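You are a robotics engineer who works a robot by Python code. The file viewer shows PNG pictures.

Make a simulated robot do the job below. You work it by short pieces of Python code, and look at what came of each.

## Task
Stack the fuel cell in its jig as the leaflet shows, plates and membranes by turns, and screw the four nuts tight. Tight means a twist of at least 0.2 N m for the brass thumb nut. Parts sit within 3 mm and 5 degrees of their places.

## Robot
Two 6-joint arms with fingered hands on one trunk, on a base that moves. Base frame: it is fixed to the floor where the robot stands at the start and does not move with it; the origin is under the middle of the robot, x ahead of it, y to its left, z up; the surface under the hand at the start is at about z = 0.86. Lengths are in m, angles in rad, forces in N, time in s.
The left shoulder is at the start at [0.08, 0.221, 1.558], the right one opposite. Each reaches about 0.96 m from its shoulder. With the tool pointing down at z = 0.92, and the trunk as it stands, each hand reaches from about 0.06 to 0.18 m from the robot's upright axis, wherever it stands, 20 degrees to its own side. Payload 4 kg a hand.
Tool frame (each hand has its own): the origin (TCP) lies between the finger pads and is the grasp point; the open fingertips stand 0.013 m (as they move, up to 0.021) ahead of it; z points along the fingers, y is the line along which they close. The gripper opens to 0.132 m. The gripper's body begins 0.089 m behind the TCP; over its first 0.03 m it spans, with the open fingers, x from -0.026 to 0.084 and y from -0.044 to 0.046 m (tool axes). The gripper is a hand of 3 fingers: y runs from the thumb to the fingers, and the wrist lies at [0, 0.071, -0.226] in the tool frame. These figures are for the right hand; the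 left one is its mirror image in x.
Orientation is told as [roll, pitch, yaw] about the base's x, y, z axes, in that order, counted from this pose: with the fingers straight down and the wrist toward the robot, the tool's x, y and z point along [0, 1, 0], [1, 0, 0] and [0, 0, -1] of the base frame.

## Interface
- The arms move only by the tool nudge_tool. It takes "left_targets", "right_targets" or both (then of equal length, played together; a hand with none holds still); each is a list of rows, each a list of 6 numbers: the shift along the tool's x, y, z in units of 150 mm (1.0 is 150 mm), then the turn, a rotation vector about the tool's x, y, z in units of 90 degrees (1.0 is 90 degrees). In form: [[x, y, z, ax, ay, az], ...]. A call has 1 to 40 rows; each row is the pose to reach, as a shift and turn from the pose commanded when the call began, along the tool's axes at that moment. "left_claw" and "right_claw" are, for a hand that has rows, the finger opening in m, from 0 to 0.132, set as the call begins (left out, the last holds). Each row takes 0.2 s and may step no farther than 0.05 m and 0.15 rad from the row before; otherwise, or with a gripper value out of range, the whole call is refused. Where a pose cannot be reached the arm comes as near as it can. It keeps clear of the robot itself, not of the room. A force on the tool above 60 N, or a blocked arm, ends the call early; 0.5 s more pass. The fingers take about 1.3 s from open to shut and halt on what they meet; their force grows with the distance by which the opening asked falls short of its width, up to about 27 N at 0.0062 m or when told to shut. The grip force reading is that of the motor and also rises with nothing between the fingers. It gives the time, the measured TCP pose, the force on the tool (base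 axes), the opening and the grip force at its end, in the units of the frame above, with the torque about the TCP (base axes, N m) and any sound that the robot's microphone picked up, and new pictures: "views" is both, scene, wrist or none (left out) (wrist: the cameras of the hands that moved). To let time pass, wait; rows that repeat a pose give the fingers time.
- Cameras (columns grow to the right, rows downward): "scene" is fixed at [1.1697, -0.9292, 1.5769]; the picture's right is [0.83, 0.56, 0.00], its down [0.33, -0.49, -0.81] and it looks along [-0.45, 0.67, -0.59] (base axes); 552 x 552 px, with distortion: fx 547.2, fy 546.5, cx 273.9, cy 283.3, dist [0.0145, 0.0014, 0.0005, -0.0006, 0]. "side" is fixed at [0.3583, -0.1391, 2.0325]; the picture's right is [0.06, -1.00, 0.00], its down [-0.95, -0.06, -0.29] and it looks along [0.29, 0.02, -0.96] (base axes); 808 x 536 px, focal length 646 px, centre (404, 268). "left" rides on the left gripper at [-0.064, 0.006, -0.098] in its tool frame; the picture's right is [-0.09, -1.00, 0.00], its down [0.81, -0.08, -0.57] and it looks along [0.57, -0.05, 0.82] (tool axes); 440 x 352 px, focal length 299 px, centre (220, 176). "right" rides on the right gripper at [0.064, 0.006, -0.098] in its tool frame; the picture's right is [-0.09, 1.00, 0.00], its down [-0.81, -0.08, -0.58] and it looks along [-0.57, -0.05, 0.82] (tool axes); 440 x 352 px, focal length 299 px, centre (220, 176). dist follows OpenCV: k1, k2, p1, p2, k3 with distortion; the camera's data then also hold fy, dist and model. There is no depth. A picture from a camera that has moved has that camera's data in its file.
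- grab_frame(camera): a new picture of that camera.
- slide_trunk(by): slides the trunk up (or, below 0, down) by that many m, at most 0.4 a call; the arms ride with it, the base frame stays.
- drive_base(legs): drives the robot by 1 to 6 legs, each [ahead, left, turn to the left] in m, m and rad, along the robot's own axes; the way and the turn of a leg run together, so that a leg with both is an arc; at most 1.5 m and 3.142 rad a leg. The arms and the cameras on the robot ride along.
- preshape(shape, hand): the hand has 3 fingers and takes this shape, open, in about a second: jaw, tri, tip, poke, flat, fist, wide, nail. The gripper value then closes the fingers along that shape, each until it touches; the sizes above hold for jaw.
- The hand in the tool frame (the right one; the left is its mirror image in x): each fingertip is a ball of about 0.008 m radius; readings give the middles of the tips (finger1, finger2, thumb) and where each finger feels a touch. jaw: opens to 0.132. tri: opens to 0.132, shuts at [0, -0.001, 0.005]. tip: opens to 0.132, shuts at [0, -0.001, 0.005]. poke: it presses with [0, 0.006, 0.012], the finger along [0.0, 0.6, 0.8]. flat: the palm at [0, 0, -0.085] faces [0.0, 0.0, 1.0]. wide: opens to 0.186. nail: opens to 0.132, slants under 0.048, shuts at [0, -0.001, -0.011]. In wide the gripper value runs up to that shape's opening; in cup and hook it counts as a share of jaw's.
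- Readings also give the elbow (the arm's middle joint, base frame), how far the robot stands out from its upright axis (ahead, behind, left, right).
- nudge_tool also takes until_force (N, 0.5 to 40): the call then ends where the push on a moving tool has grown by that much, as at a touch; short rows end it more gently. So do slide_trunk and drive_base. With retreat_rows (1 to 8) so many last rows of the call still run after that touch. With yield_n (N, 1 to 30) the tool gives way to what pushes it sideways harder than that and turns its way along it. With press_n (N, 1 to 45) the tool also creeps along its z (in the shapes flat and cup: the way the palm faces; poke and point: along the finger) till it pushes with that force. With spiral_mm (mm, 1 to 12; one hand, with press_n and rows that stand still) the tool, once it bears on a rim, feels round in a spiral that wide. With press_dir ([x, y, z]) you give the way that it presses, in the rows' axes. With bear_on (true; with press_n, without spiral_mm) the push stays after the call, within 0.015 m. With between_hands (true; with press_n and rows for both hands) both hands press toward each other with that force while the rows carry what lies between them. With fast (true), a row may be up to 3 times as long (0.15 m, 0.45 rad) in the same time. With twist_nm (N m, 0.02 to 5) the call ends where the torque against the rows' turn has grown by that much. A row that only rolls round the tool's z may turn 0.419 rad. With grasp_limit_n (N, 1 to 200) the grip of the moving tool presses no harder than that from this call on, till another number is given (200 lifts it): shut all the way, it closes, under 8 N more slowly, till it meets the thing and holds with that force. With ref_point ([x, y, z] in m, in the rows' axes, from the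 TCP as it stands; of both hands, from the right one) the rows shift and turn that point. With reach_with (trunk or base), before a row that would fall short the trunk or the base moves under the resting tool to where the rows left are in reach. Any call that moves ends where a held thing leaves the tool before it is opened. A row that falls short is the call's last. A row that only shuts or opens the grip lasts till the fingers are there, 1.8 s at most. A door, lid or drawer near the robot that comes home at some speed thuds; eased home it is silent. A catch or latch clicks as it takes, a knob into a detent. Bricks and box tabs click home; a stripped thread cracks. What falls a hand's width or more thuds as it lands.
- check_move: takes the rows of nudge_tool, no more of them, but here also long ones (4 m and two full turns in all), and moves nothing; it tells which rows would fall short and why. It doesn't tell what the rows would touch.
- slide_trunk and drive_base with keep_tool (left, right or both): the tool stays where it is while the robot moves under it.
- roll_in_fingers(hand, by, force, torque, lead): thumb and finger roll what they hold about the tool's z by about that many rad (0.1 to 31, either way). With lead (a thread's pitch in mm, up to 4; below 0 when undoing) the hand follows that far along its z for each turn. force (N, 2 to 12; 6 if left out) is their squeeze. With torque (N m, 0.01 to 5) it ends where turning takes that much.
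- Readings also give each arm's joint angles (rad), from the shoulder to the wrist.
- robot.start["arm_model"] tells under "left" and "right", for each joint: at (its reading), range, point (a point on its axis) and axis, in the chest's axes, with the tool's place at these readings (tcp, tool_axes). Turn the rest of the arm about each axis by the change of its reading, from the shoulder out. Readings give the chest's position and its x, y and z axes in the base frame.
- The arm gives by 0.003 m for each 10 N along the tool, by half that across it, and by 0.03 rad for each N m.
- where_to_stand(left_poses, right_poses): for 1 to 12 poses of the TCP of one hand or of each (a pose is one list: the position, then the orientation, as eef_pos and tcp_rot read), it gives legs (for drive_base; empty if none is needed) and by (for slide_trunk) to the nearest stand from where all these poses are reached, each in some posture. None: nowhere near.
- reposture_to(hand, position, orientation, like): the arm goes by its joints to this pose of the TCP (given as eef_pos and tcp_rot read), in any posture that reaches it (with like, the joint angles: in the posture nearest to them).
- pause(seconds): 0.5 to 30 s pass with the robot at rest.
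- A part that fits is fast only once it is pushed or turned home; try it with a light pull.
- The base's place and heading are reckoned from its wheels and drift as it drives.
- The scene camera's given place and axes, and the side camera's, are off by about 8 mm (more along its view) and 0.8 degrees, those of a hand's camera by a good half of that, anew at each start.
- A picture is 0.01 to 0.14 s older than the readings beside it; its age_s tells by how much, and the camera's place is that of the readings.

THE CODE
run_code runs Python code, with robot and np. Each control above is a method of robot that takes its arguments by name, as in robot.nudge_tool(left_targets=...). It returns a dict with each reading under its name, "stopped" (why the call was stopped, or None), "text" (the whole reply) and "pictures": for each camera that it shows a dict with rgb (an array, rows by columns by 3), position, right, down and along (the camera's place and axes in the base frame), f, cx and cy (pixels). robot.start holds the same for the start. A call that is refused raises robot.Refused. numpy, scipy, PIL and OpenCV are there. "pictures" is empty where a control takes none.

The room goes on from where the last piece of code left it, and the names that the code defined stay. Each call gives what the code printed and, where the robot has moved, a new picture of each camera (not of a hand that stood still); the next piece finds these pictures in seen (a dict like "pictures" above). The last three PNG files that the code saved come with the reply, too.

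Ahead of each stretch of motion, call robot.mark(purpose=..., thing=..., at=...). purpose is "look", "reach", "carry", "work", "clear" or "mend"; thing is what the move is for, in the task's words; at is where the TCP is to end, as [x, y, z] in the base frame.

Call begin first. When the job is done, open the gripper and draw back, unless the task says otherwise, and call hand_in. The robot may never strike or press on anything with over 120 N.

Request:
begin()

```text
The code runs in /workdir/runs/start0.
clock: 0.0
left_eef_pos: [0.5691, 0.3993, 0.942]
left_tcp_rot: [0.0, 0.002, 0.001]
left_ft_force: [0.0, -0.2, 0.2]
left_moment: [-0.01, 0.0, 0.0]
left_finger_gap: 0.132
left_grip_force: 0.1
left_shape: jaw
left_fingertips: [[-0.0119, 0.0744, 0.0055], [0.0114, 0.0744, 0.0049], [-0.0003, -0.0749, 0.0034]]
left_joint angles: [0.311, 0.656, 0.0, 0.688, -0.218, -2.007, -0.333]
left_elbow: [0.3256, 0.2989, 1.2837]
right_eef_pos: [0.5997, -0.2209, 0.9434]
right_tcp_rot: [0.0, 0.002, -0.001]
right_ft_force: [0.2, 0.2, 0.1]
right_moment: [-0.02, 0.03, -0.01]
right_finger_gap: 0.1319
right_grip_force: 0.1
right_shape: jaw
right_fingertips: [[0.0112, 0.0749, 0.0059], [-0.0123, 0.0741, 0.0043], [-0.0004, -0.074, 0.0039]]
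right_joint angles: [0.0, 0.677, 0.0, 0.651, 0.0, -2.023, 0.0]
right_elbow: [0.3436, -0.2205, 1.2876]
trunk travel left (down, up): [-0.811, 0.029]
robot x, y, heading: [-0.0001, -0.0005, -0.003]
stands out: [0.726, 0.29, 0.449, 0.292]
chest position: [0.0057, 0.0012, 1.5577]
chest axes: [[1.0, 0.0, -0.0035], [0.0, 1.0, -0.0005], [0.0035, 0.0005, 1.0]]
at 0 s; pictures: scene, right, left, side
```

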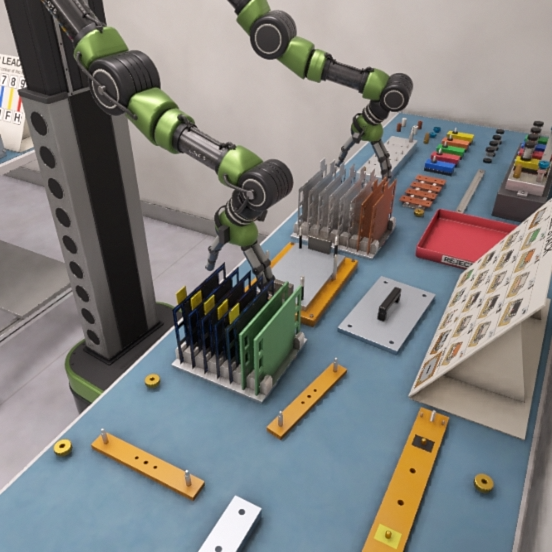

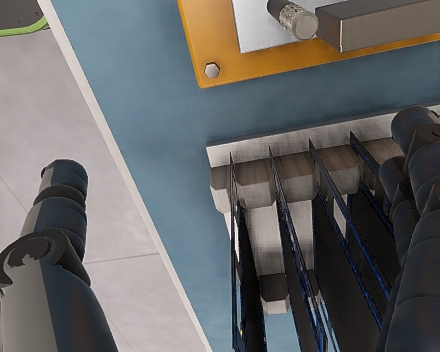

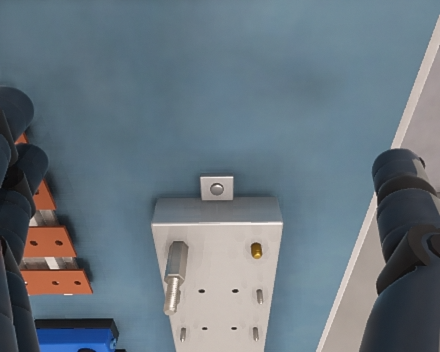

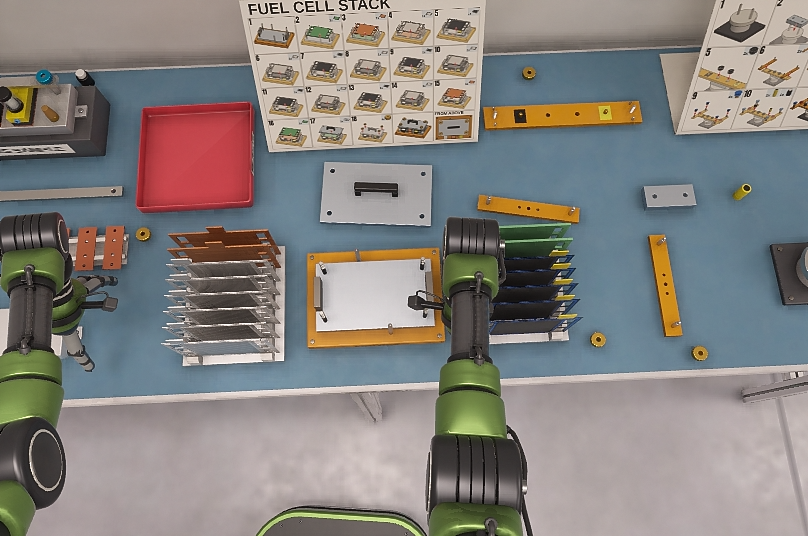

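```python
import os, json
print(os.getcwd(), os.listdir('.'))
print({k:(v if k not in('pictures','text') else None) for k,v in robot.start.items()})
for k,p in robot.start['pictures'].items():
    print(k,{a:(b if a!='rgb' else b.shape) for a,b in p.items()})
from PIL import Image
import cv2
def crop(rgb,x0,y0,x1,y1,s,name):
    im=Image.fromarray(np.asarray(rgb).astype(np.uint8)).crop((x0,y0,x1,y1)).resize((int((x1-x0)*s),int((y1-y0)*s)),Image.BICUBIC)
    im.save(name)
P0=robot.start['pictures']
crop(P0['side']['rgb'],230,0,500,160,5,'a.png')
crop(P0['side']['rgb'],130,140,640,390,3,'b.png')
crop(P0['scene']['rgb'],130,130,470,430,4,'c.png')
```

```text
/workdir/runs/start0 ['now.json', '.link', '.new', '.mark', '.shown', 'printed.txt', 'pics']
{'stopped': None, 'text': None, 'clock': 0.0, 'left_eef_pos': [0.5691, 0.3993, 0.942], 'left_tcp_rot': [0.0, 0.002, 0.001], 'left_ft_force': [0.0, -0.2, 0.2], 'left_moment': [-0.01, 0.0, 0.0], 'left_finger_gap': 0.132, 'left_grip_force': 0.1, 'left_shape': 'jaw', 'left_fingertips': [[-0.0119, 0.0744, 0.0055], [0.0114, 0.0744, 0.0049], [-0.0003, -0.0749, 0.0034]], 'left_joint angles': [0.311, 0.656, 0.0, 0.688, -0.218, -2.007, -0.333], 'left_elbow': [0.3256, 0.2989, 1.2837], 'right_eef_pos': [0.5997, -0.2209, 0.9434], 'right_tcp_rot': [0.0, 0.002, -0.001], 'right_ft_force': [0.2, 0.2, 0.1], 'right_moment': [-0.02, 0.03, -0.01], 'right_finger_gap': 0.1319, 'right_grip_force': 0.1, 'right_shape': 'jaw', 'right_fingertips': [[0.0112, 0.0749, 0.0059], [-0.0123, 0.0741, 0.0043], [-0.0004, -0.074, 0.0039]], 'right_joint angles': [0.0, 0.677, 0.0, 0.651, 0.0, -2.023, 0.0], 'right_elbow': [0.3436, -0.2205, 1.2876], 'trunk travel left (down, up)': [-0.811, 0.029], 'robot x, y, heading': [-0.0001, -0.0005, -0.003], 'stands out': [0.726, 0.29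, 0.449, 0.292], 'chest position': [0.0057, 0.0012, 1.5577], 'chest axes': [[1.0, 0.0, -0.0035], [0.0, 1.0, -0.0005], [0.0035, 0.0005, 1.0]], 'pictures': None, 'arm_model': {'left': {'at': [0.30997, 0.65537, 0.0, 0.68801, -0.21729, -2.00626, -0.33371], 'range': [[-1.8675, 1.8675], [-1.15192, 2.16421], [0.0, 0.0], [0.03491, 2.56563], [-2.86234, 2.86234], [-2.00713, 2.00713], [-3.00197, 3.00197]], 'point': [[0.0742, 0.22, 0.1041], [0.0746, 0.2201, 0.0005], [0.1402, 0.241, -0.0884], [0.3218, 0.2991, -0.2727], [0.4154, 0.3291, -0.334], [0.6314, 0.3982, -0.3857], [0.5867, 0.3982, -0.4395]], 'axis': [[-0.0035, -0.0005, 1.0], [0.3051, -0.9523, 0.0006], [0.0, 0.0, 0.0], [0.3051, -0.9523, 0.0006], [-0.9286, -0.2974, 0.2219], [0.2524, -0.9446, -0.2096], [0.6384, -0.0002, 0.7697]], 'slides': [False, False, False, False, False, False, False], 'tcp': [0.562, 0.3983, -0.6117], 'tool_axes': [[-0.0003, 1.0, 0.0005], [1.0, 0.0003, 0.0057], [0.0057, 0.0005, -1.0]]}, 'right': {'at': [0.0, 0.67684, 0.0, 0.65031, 0.0, -2.02301, 0.0], 'range': [[-1.8675, 1.8675], [-1.15192, 2.16421], [0.0, 0.0], [0.03491, 2.56563], [-2.86234, 2.86234], [-2.00713, 2.00713], [-3.00197, 3.00197]], 'point': [[0.0742, -0.2216, 0.1039], [0.0746, -0.2216, 0.0003], [0.1453, -0.2216, -0.0872], [0.34, -0.2215, -0.2673], [0.4372, -0.2214, -0.3302], [0.6631, -0.2214, -0.3855], [0.6185, -0.2214, -0.4394]], 'axis': [[0.0035, 0.0005, -1.0], [0.0, -1.0, -0.0005], [0.0, 0.0, 0.0], [0.0, -1.0, -0.0005], [0.9713, 0.0001, -0.2378], [0.0, -1.0, -0.0004], [-0.6384, 0.0003, -0.7697]], 'slides': [False, False, False, False, False, False, False], 'tcp': [0.5937, -0.2213, -0.6115], 'tool_axes': [[0.0, 1.0, 0.0004], [1.0, 0.0, 0.0058], [0.0058, 0.0004, -1.0]]}}}
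scene {'position': array([ 1.1697, -0.9292,  1.5769]), 'right': array([0.8276, 0.5613, 0.    ]), 'down': array([ 0.3322, -0.4899, -0.806 ]), 'along': array([-0.4524,  0.6671, -0.5919]), 'f': 547.2, 'cx': 273.9, 'cy': 283.3, 'fy': 546.5, 'dist': array([ 0.0145,  0.0014,  0.0005, -0.0006,  0.    ]), 'model': 'radial', 'age_s': 0.035, 'rgb': (552, 552, 3)}
right {'position': array([ 0.606 , -0.1562,  1.0405]), 'right': array([ 0.9956, -0.0939, -0.0018]), 'down': array([-0.0758, -0.815 ,  0.5745]), 'along': array([-0.0554, -0.5718, -0.8185]), 'f': 298.7, 'cx': 220.0, 'cy': 176.0, 'age_s': 0.037, 'rgb': (352, 440, 3)}
left {'position': array([0.5766, 0.3335, 1.0405]), 'right': array([-0.9957, -0.0928,  0.0013]), 'down': array([-0.0752,  0.8149,  0.5746]), 'along': array([-0.0544,  0.5722, -0.8184]), 'f': 298.7, 'cx': 220.0, 'cy': 176.0, 'age_s': 0.052, 'rgb': (352, 440, 3)}
side {'position': array([ 0.3583, -0.1391,  2.0325]), 'right': array([ 0.0619, -0.9981,  0.    ]), 'down': array([-0.9546, -0.0592, -0.2919]), 'along': array([ 0.2913,  0.0181, -0.9565]), 'f': 646.2, 'cx': 404.0, 'cy': 268.0, 'age_s': 0.025, 'rgb': (536, 808, 3)}
at 0 s; pictures: a.png, b.png, c.png
```

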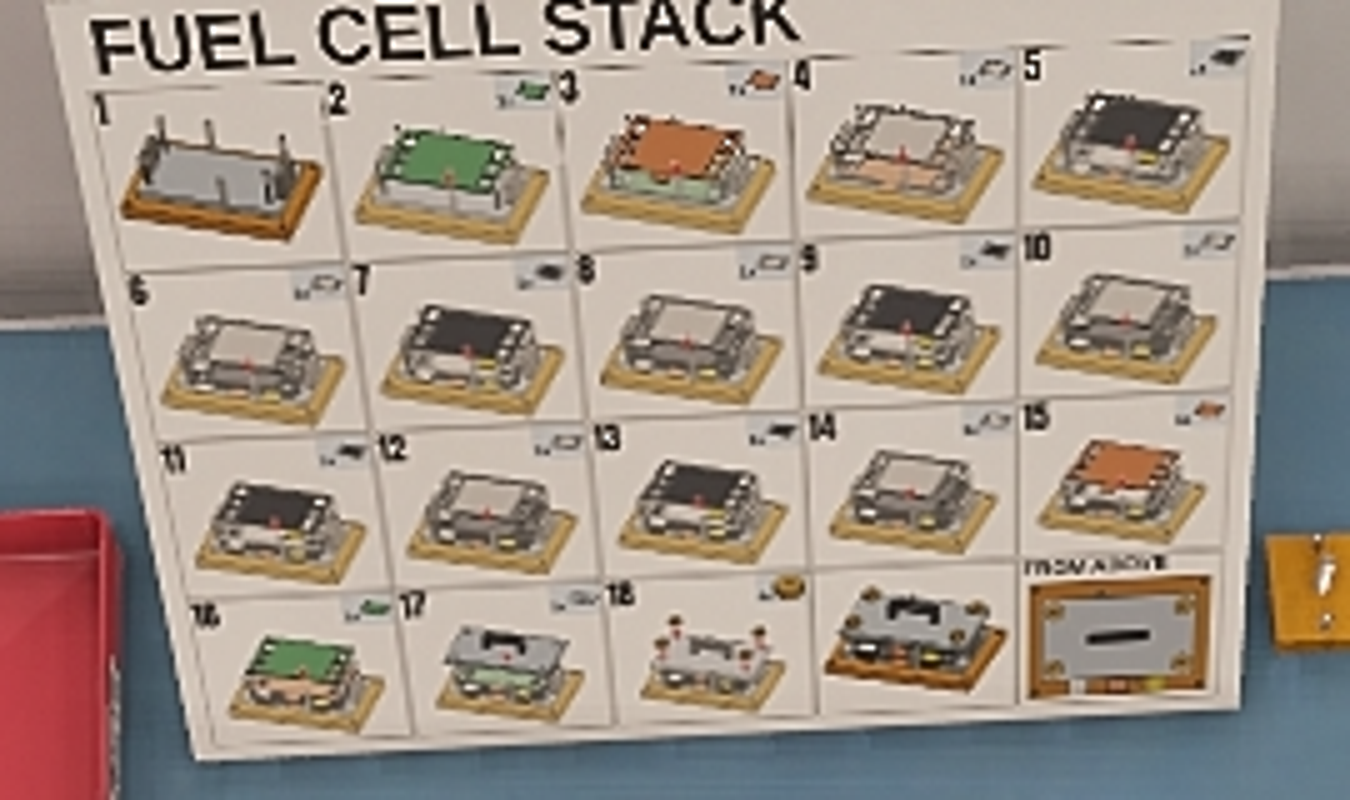

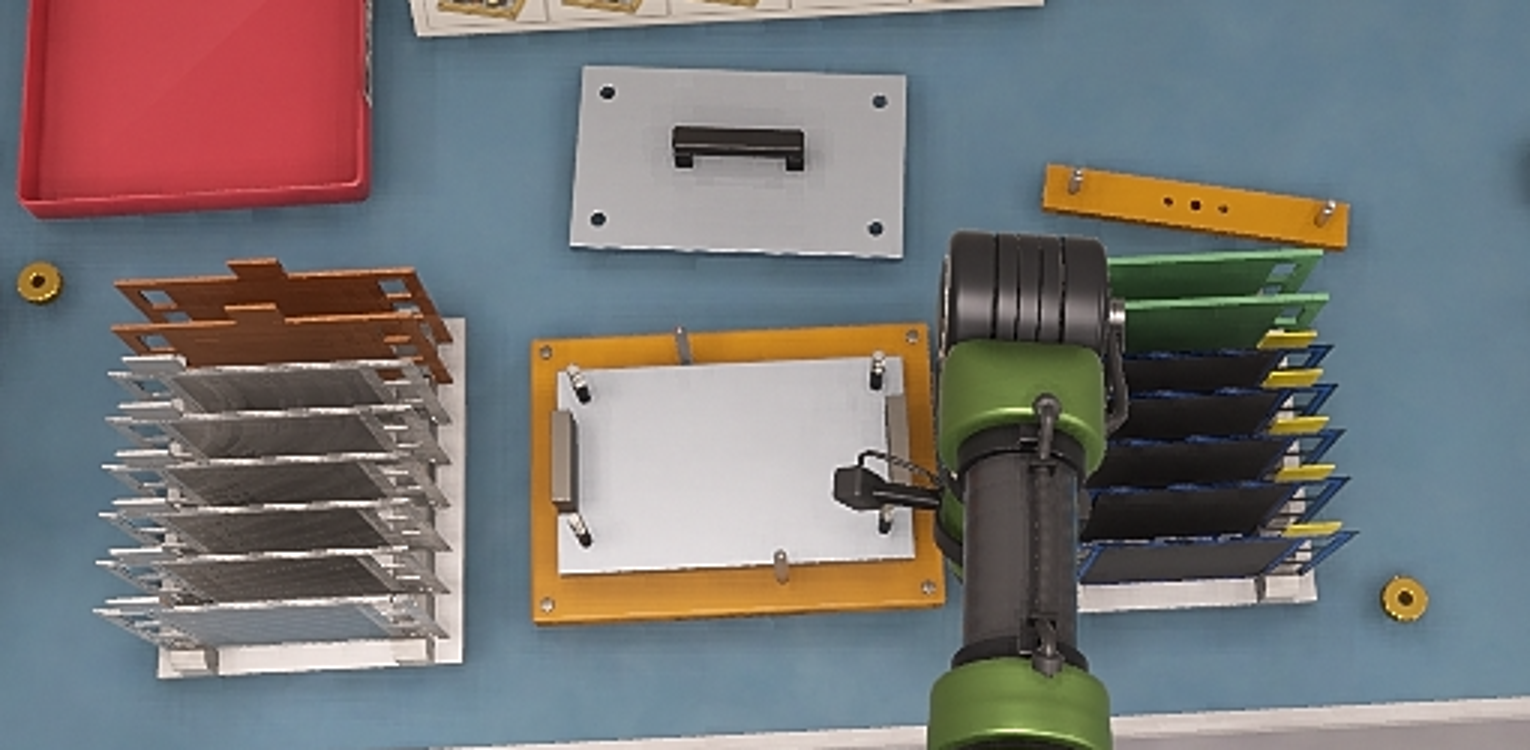

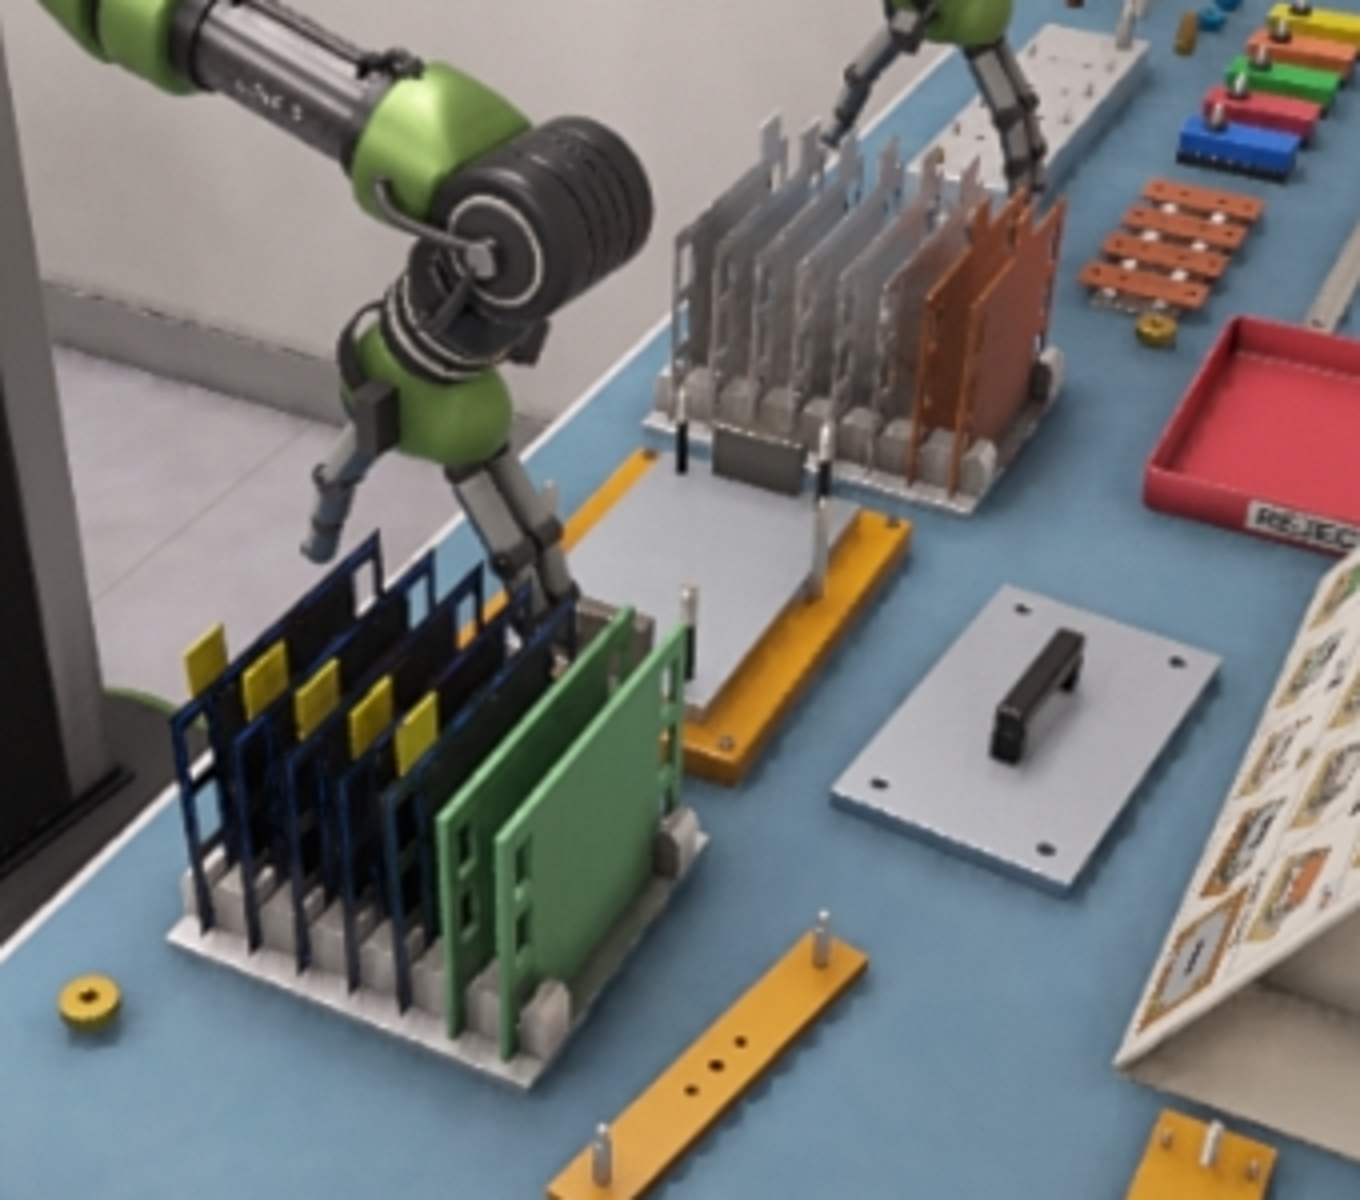

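```python
import time
def avg(cam,n=8):
    fs=[]
    for i in range(n):
        r=robot.grab_frame(camera=cam)
        p=r['pictures'][cam]
        fs.append(p['rgb'].astype(np.float32))
    q=dict(p); q['rgb']=np.clip(np.mean(fs,0)+0.5,0,255).astype(np.uint8); q['fl']=np.mean(fs,0)
    return q
t=time.time()
A0={c:avg(c,8) for c in ['side','scene','right','left']}
print(time.time()-t)
r=robot.grab_frame(camera='side'); print(r['text']); print(r.keys())
def crop(rgb,x0,y0,x1,y1,s,name):
    im=Image.fromarray(np.asarray(rgb).astype(np.uint8)).crop((x0,y0,x1,y1)).resize((int((x1-x0)*s),int((y1-y0)*s)),Image.LANCZOS)
    im.save(name)
crop(A0['side']['rgb'],290,230,460,360,8,'a.png')
crop(A0['side']['rgb'],150,215,300,375,8,'b.png')
crop(A0['right']['rgb'],0,0,440,352,3,'c.png')
```

```text
13.15145492553711
taken
dict_keys(['stopped', 'text', 'taken', 'pictures'])
at 0 s; pictures: a.png, b.png, c.png
```

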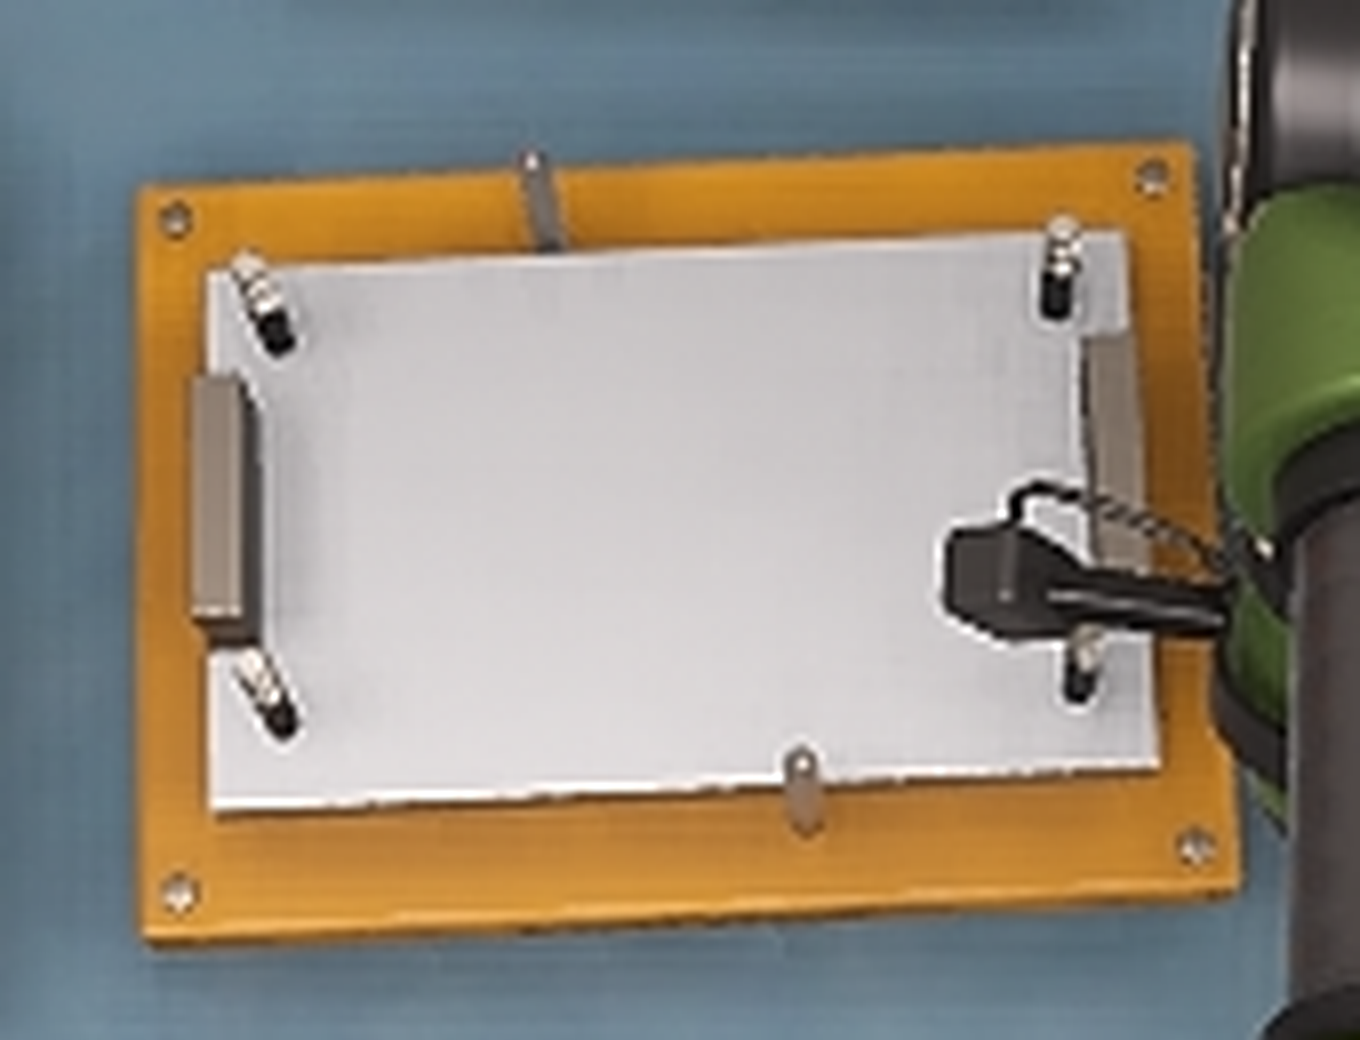

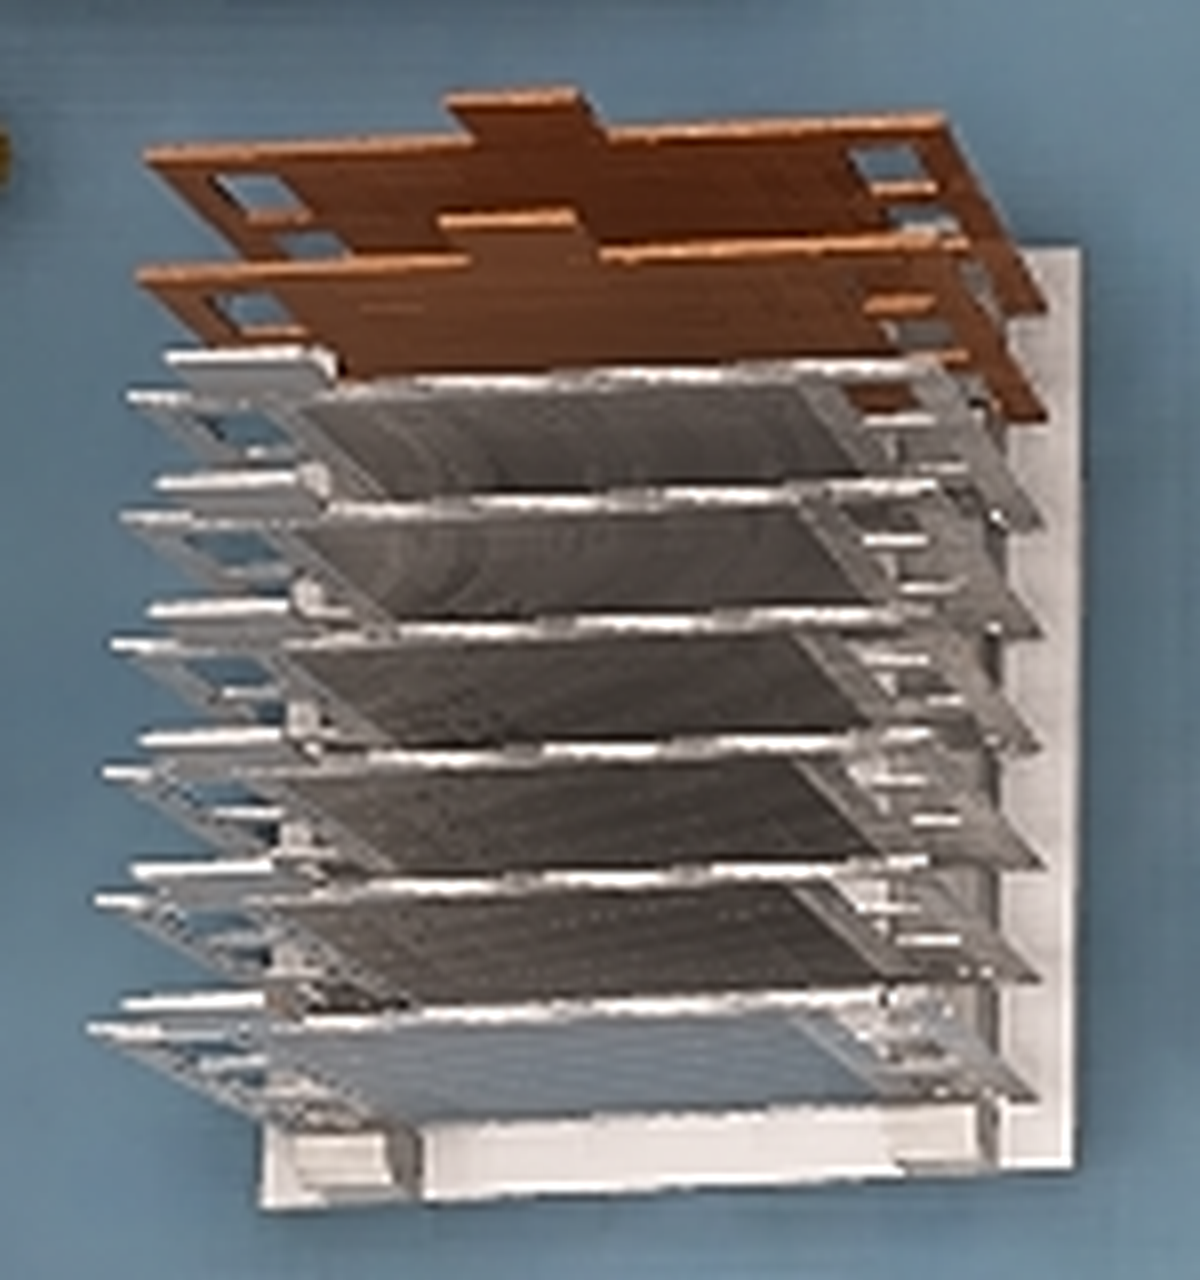

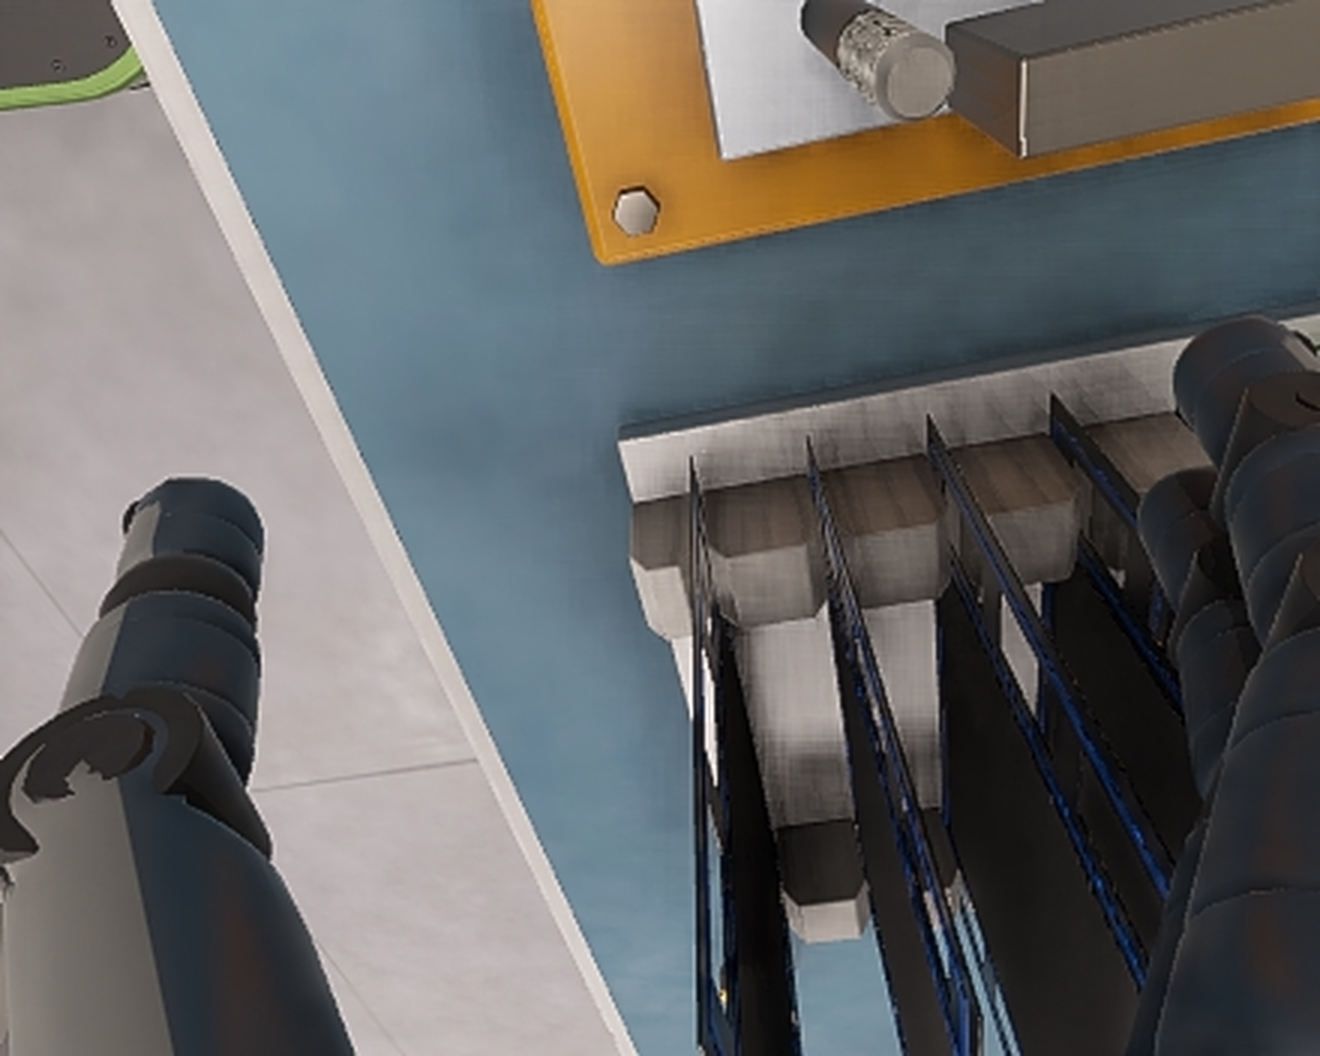

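```python
from PIL import ImageDraw
def cropg(rgb,x0,y0,x1,y1,s,name,step=10,pts=None,lines=None,gamma=1.0,grid=True):
    a=np.asarray(rgb).astype(np.float32)
    if gamma!=1.0: a=255*(a/255)**gamma
    im=Image.fromarray(np.clip(a,0,255).astype(np.uint8)).crop((x0,y0,x1,y1)).resize((int((x1-x0)*s),int((y1-y0)*s)),Image.LANCZOS)
    d=ImageDraw.Draw(im)
    # pixel-centre convention: pixel index u -> (u-x0+0.5)*s
    if grid:
        for u in range((x0//step+1)*step,x1,step):
            X=(u-x0+0.5)*s; d.line([(X,0),(X,8)],fill=(255,0,0)); d.text((X+2,8),str(u),fill=(255,255,0))
        for v in range((y0//step+1)*step,y1,step):
            Y=(v-y0+0.5)*s; d.line([(0,Y),(8,Y)],fill=(255,0,0)); d.text((10,Y-5),str(v),fill=(255,255,0))
    if lines is not None:
        for L in lines:
            col=(255,0,0)
            if isinstance(L,tuple): L,col=L
            d.line([((p[0]-x0+0.5)*s,(p[1]-y0+0.5)*s) for p in L],fill=col)
    if pts is not None:
        for p in pts:
            X,Y=(p[0]-x0+0.5)*s,(p[1]-y0+0.5)*s
            d.line([(X-5,Y),(X+5,Y)],fill=(255,0,255)); d.line([(X,Y-5),(X,Y+5)],fill=(255,0,255))
    if name: im.save(name)
    return im
cropg(A0['scene']['rgb'],255,215,445,360,7,'a.png')
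cropg(A0['scene']['rgb'],280,145,430,270,9,'b.png')
cropg(A0['scene']['rgb'],140,250,320,410,7,'c.png')
```

```text
at 0 s; pictures: a.png, b.png, c.png
```

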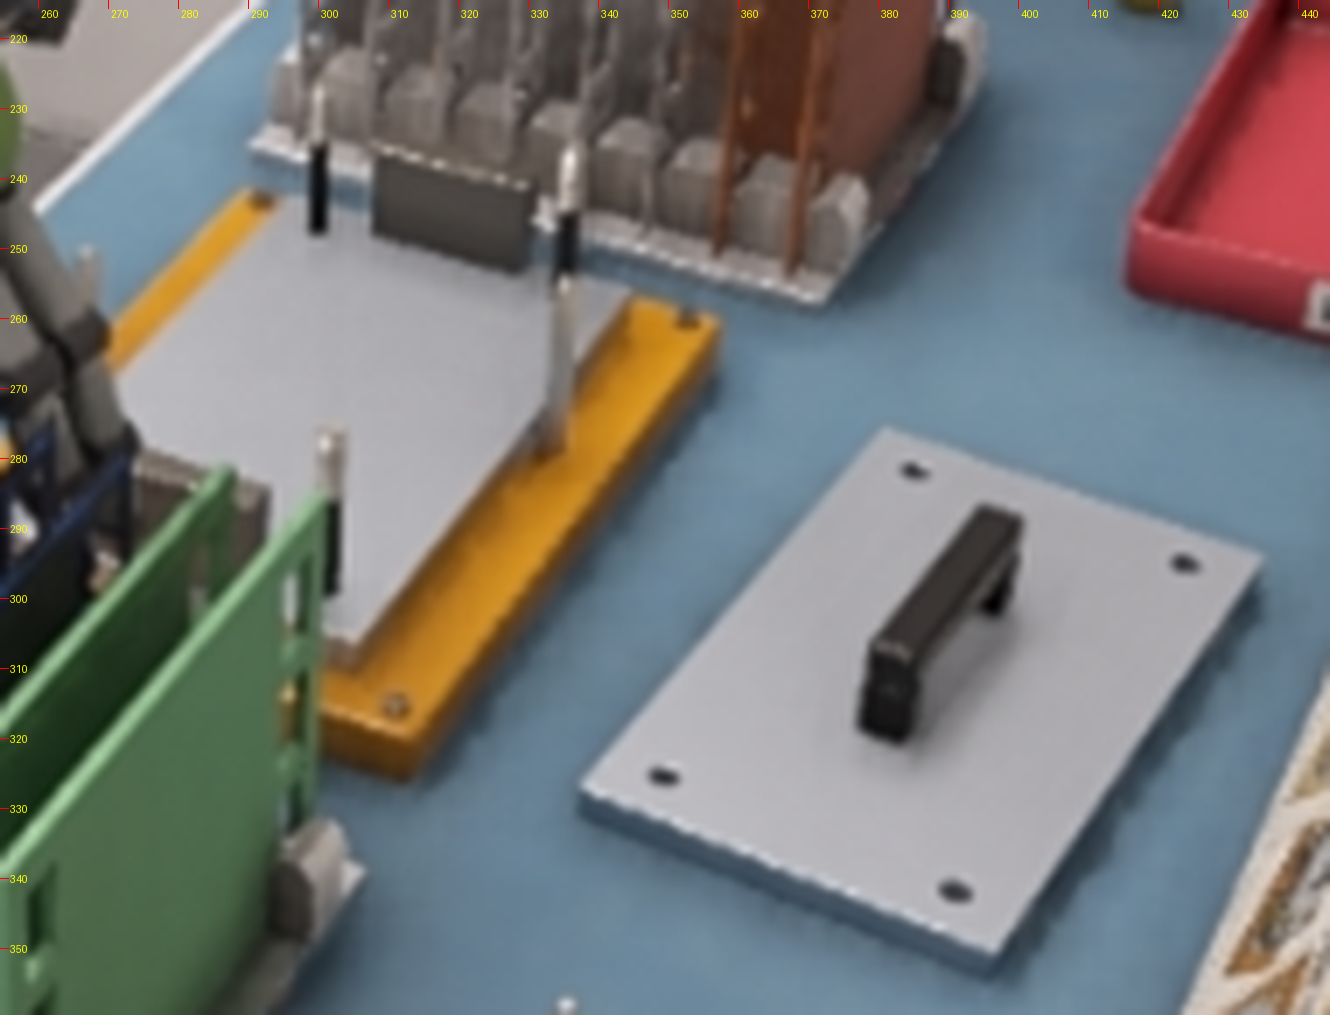

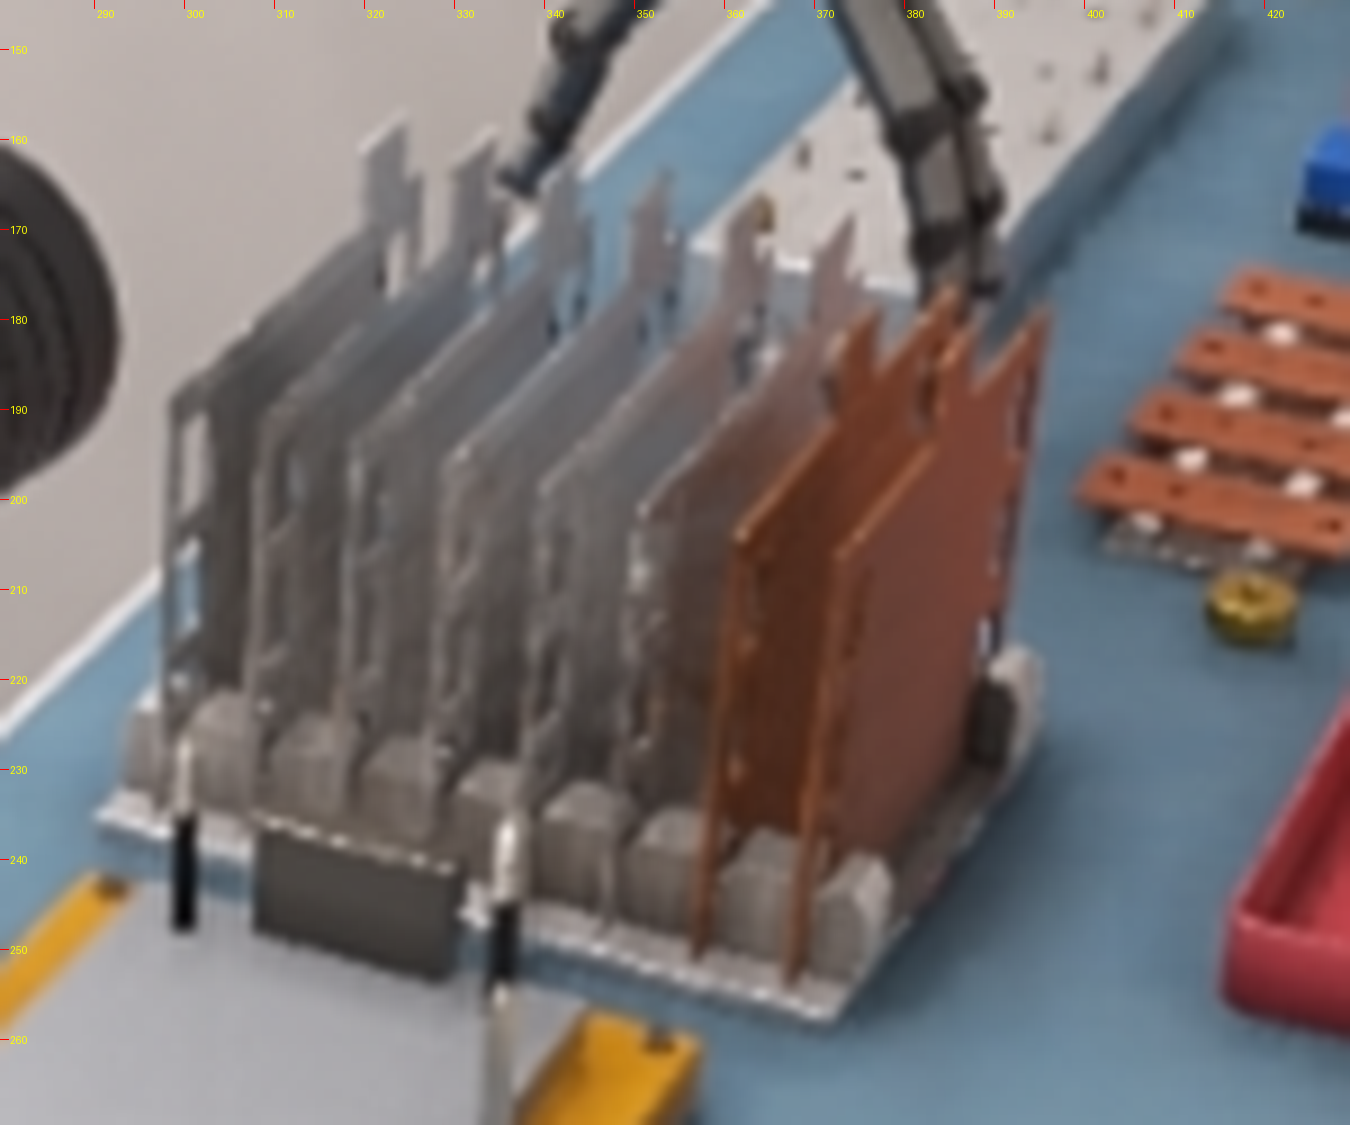

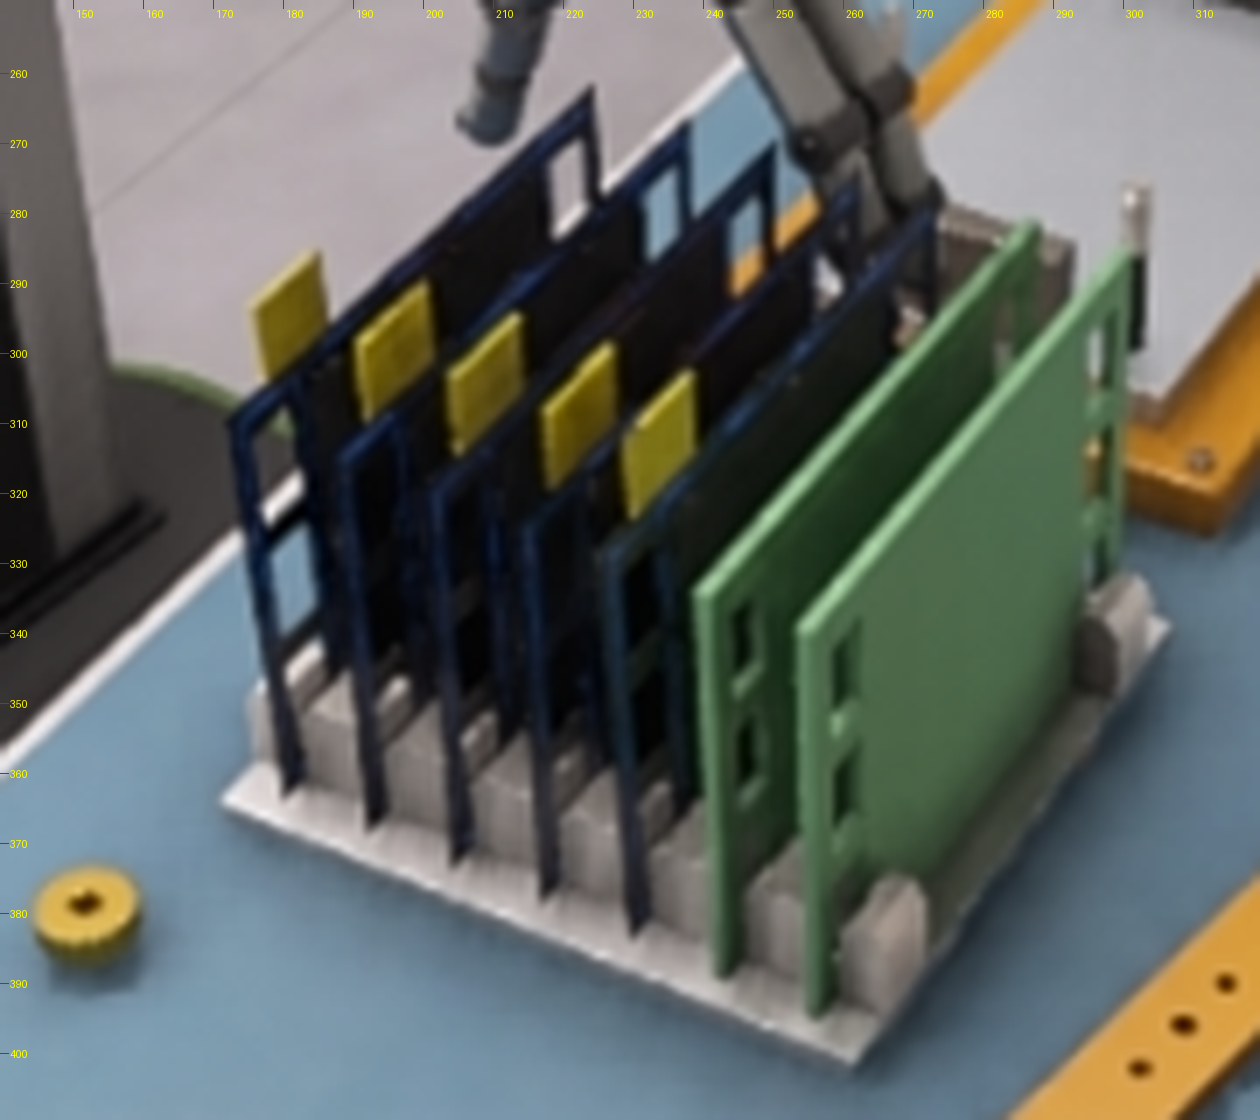

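```python
from scipy.spatial.transform import Rotation as Rot
from scipy.optimize import least_squares
np.set_printoptions(precision=4,suppress=True,linewidth=160)
def camR(c):
    R=np.array([c['right'],c['down'],c['along']],float)
    u,_,vt=np.linalg.svd(R); return u@vt
def proj(c,X):
    X=np.atleast_2d(np.array(X,float)); q=(X-np.array(c['position']))@camR(c).T
    x=q[:,0]/q[:,2]; y=q[:,1]/q[:,2]
    if c.get('dist') is not None:
        k1,k2,p1,p2,k3=c['dist']; r2=x*x+y*y; g=1+k1*r2+k2*r2*r2+k3*r2**3
        x,y=x*g+2*p1*x*y+p2*(r2+2*x*x), y*g+p1*(r2+2*y*y)+2*p2*x*y
    return np.c_[c['f']*x+c['cx'],c.get('fy',c['f'])*y+c['cy']]
def ray(c,uv):
    x=(uv[0]-c['cx'])/c['f']; y=(uv[1]-c['cy'])/c.get('fy',c['f'])
    if c.get('dist') is not None:
        k1,k2,p1,p2,k3=c['dist']; x0,y0=x,y
        for i in range(8):
            r2=x*x+y*y; g=1+k1*r2+k2*r2*r2+k3*r2**3
            x=(x0-2*p1*x*y-p2*(r2+2*x*x))/g; y=(y0-p1*(r2+2*y*y)-2*p2*x*y)/g
    d=camR(c).T@np.array([x,y,1.]); return np.array(c['position'],float),d/np.linalg.norm(d)
def onz(c,uv,z):
    o,d=ray(c,uv); return o+d*(z-o[2])/d[2]
def tri(obs):
    A=np.zeros((3,3)); b=np.zeros(3)
    for c,uv in obs:
        o,d=ray(c,uv); M=np.eye(3)-np.outer(d,d); A+=M; b+=M@o
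    X=np.linalg.solve(A,b)
    return X,[np.round(proj(c,X)[0]-uv,1) for c,uv in obs]
def U(x0,y0,s): return lambda X,Y: np.array([x0+X/s,y0+Y/s])
sa=U(290,230,8); sb=U(150,215,8); s3=U(130,140,3); ca=U(255,215,7); cb=U(280,145,9); cc=U(140,250,7); rc=U(0,0,3)
S,C,RC=A0['side'],A0['scene'],A0['right']
pts={
'boltNL':[(S,sa(179,893)),(C,ca(262,200))],
'boltFL':[(S,sa(176,219)),(C,ca(686,318))],
'boltFR':[(S,sa(1153,177)),(C,ca(396,705))],
'boltNR':[(S,sa(1195,846)),(RC,rc(636,211))],
'rodNLb':[(S,sa(284,724)),(C,ca(318,228))],
'rodFRb':[(S,sa(1056,305)),(C,ca(330,590))],
'rodNLt':[(S,sa(248,660)),(C,ca(318,90))],
'rodFLt':[(S,sa(245,265)),(C,ca(571,149))],
'rodFRt':[(S,sa(1065,230)),(C,ca(331,435))],
'pinFt':[(S,sa(532,160)),(C,ca(565,278))],
'pinNt':[(S,sa(801,762)),(C,ca(88,248))],
'bpFR':[(S,sa(1125,230)),(C,ca(356,645))],
'bpFL':[(S,sa(207,270)),(C,ca(632,290))],
'bpNR':[(S,sa(1160,766)),(RC,rc(724,157))],
'ehFL':[(S,s3(607,92)),(C,ca(1185,563))],
'ehFR':[(S,s3(879,101)),(C,ca(955,890))],
'ehNL':[(S,s3(597,218)),(C,ca(913,470))],
'ehNR':[(S,s3(875,229)),(C,ca(664,776))],
'cu2topR':[(S,sb(945,118)),(C,cb(843,552))],
'cu2topL':[(S,sb(146,157)),(C,cb(1047,312))],
'cu2botR':[(S,sb(1046,308)),(C,cb(792,980))],
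'cu1topR':[(S,sb(941,240)),(C,cb(740,538))],
'cu1botR':[(S,sb(1046,416)),(C,cb(697,956))],
'p1topR':[(S,sb(925,990)),(C,cb(174,400))],
'p1topL':[(S,sb(88,1030)),(C,cb(420,175))],
'p1tabL':[(S,sb(122,1004)),(C,cb(406,122))],
'p1tabR':[(S,sb(265,998)),(C,cb(362,150))],
'rackLNR':[(S,sb(1074,1164)),(C,cb(97,815))],
'rackLFR':[(S,sb(1080,250)),(C,cb(828,1018))],
'nut1':[(S,s3(1405,598)),(C,cc(86,903))],
'nut2':[(S,s3(38,282)),(C,cb(1252,595))],
'm1topR':[(S,s3(1357,532)),(C,cc(230,425))],
'g2topR':[(S,s3(1323,253)),(C,cc(806,628))],
'g1topR':[(S,s3(1329,297)),(C,cc(703,592))],
}
T0={}
for k,o in pts.items():
    X,e=tri(o); T0[k]=X; print(k,X,e)
```

```text
boltNL [0.565  0.0427 0.8583] [array([-0.2, -0.3]), array([-0.2,  0.1])]
boltFL [0.7249 0.0589 0.8601] [array([0.2, 0.4]), array([ 0.4, -0.1])]
boltFR [ 0.7498 -0.1725  0.8618] [array([0.1, 0.1]), array([ 0.1, -0. ])]
boltNR [ 0.5918 -0.1951  0.8767] [array([ 3.4, -2.9]), array([-11.3, -11. ])]
rodNLb [0.6024 0.0201 0.8721] [array([0., 0.]), array([ 0., -0.])]
rodFRb [ 0.713  -0.1509  0.8741] [array([-0., -0.]), array([-0.,  0.])]
rodNLt [0.6029 0.0204 0.9273] [array([0.7, 1. ]), array([ 0.9, -0.3])]
rodFLt [0.6925 0.03   0.9301] [array([0.5, 0.8]), array([ 0.7, -0.2])]
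rodFRt [ 0.7125 -0.1517  0.9316] [array([0.2, 0.3]), array([ 0.3, -0.1])]
pinFt [ 0.7236 -0.0309  0.9245] [array([0.3, 0.4]), array([ 0.4, -0.1])]
pinNt [ 0.5904 -0.1002  0.9239] [array([-0.1, -0.1]), array([-0.1,  0. ])]
bpFR [ 0.7324 -0.1665  0.8725] [array([0.2, 0.3]), array([ 0.3, -0.1])]
bpFL [0.7093 0.0484 0.8713] [array([0.3, 0.4]), array([ 0.4, -0.1])]
bpNR [ 0.6069 -0.1848  0.8918] [array([ 2.9, -3.1]), array([-13. , -10.8])]
ehFL [0.9114 0.0382 0.8505] [array([0.4, 0.8]), array([ 0.8, -0.3])]
ehFR [ 0.9155 -0.1433  0.8524] [array([0.4, 0.6]), array([ 0.7, -0.2])]
ehNL [0.8207 0.036  0.8505] [array([0.5, 0.9]), array([ 0.9, -0.3])]
ehNR [ 0.8249 -0.1453  0.8516] [array([0.2, 0.4]), array([ 0.4, -0.1])]
cu2topR [0.7339 0.1205 0.9781] [array([0.1, 0.2]), array([ 0.1, -0.1])]
cu2topL [0.7151 0.2939 0.9716] [array([0.5, 0.9]), array([ 0.7, -0.3])]
cu2botR [0.7335 0.1224 0.847 ] [array([0.1, 0.2]), array([ 0.2, -0.1])]
cu1topR [0.7067 0.1184 0.975 ] [array([0.2, 0.4]), array([ 0.3, -0.1])]
cu1botR [0.7065 0.1193 0.8466] [array([0.1, 0.2]), array([ 0.2, -0.1])]
p1topR [0.5443 0.1023 0.9749] [array([-0.1, -0.2]), array([-0.1,  0. ])]
p1topL [0.5245 0.2737 0.9721] [array([0.4, 0.6]), array([ 0.4, -0.2])]
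p1tabL [0.5267 0.259  0.9945] [array([0.4, 0.6]), array([ 0.4, -0.2])]
p1tabR [0.5292 0.2293 0.9973] [array([0.4, 0.6]), array([ 0.4, -0.2])]
rackLNR [0.5289 0.0927 0.844 ] [array([-0. , -0.1]), array([-0.1,  0. ])]
rackLFR [0.7487 0.1159 0.8443] [array([0.4, 0.6]), array([ 0.6, -0.2])]
nut1 [ 0.6019 -0.4814  0.8578] [array([-0.4, -0.3]), array([-0.5,  0.1])]
nut2 [0.7551 0.3943 0.8484] [array([0.4, 0.7]), array([ 0.6, -0.2])]
m1topR [ 0.6125 -0.4202  0.979 ] [array([-0.5, -0.4]), array([-0.6,  0.1])]
g2topR [ 0.7758 -0.4032  0.9819] [array([-0.2, -0.3]), array([-0.4,  0.1])]
g1topR [ 0.7488 -0.4064  0.9819] [array([-0.2, -0.2]), array([-0.3,  0. ])]
at 0 s; pictures: none, as the robot has not moved
```

```python
cropg(A0['side']['rgb'],245,10,395,155,9,'a.png',grid=False)
cropg(A0['side']['rgb'],345,0,495,148,9,'b.png',grid=False)
ims=[cropg(A0['side']['rgb'],u-16,v-16,u+16,v+16,10,None,grid=False) for u,v in [(598,339),(700,353),(529,73),(143,234)]]
ims+=[cropg(A0['scene']['rgb'],u-16,v-16,u+16,v+16,10,None,grid=False) for u,v in [(152,381),(63,447),(484,483),(419,212)]]
W=Image.new('RGB',(1280,640+600))
for i,m in enumerate(ims): W.paste(m,((i%4)*320,(i//4)*320))
W.paste(cropg(A0['scene']['rgb'],190,190,290,290,6,None,grid=False),(0,640))
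W.paste(cropg(A0['side']['rgb'],30,260,150,380,5,None,grid=False),(620,640))
W.save('c.png')
```

```text
at 0 s; pictures: a.png, b.png, c.png
```

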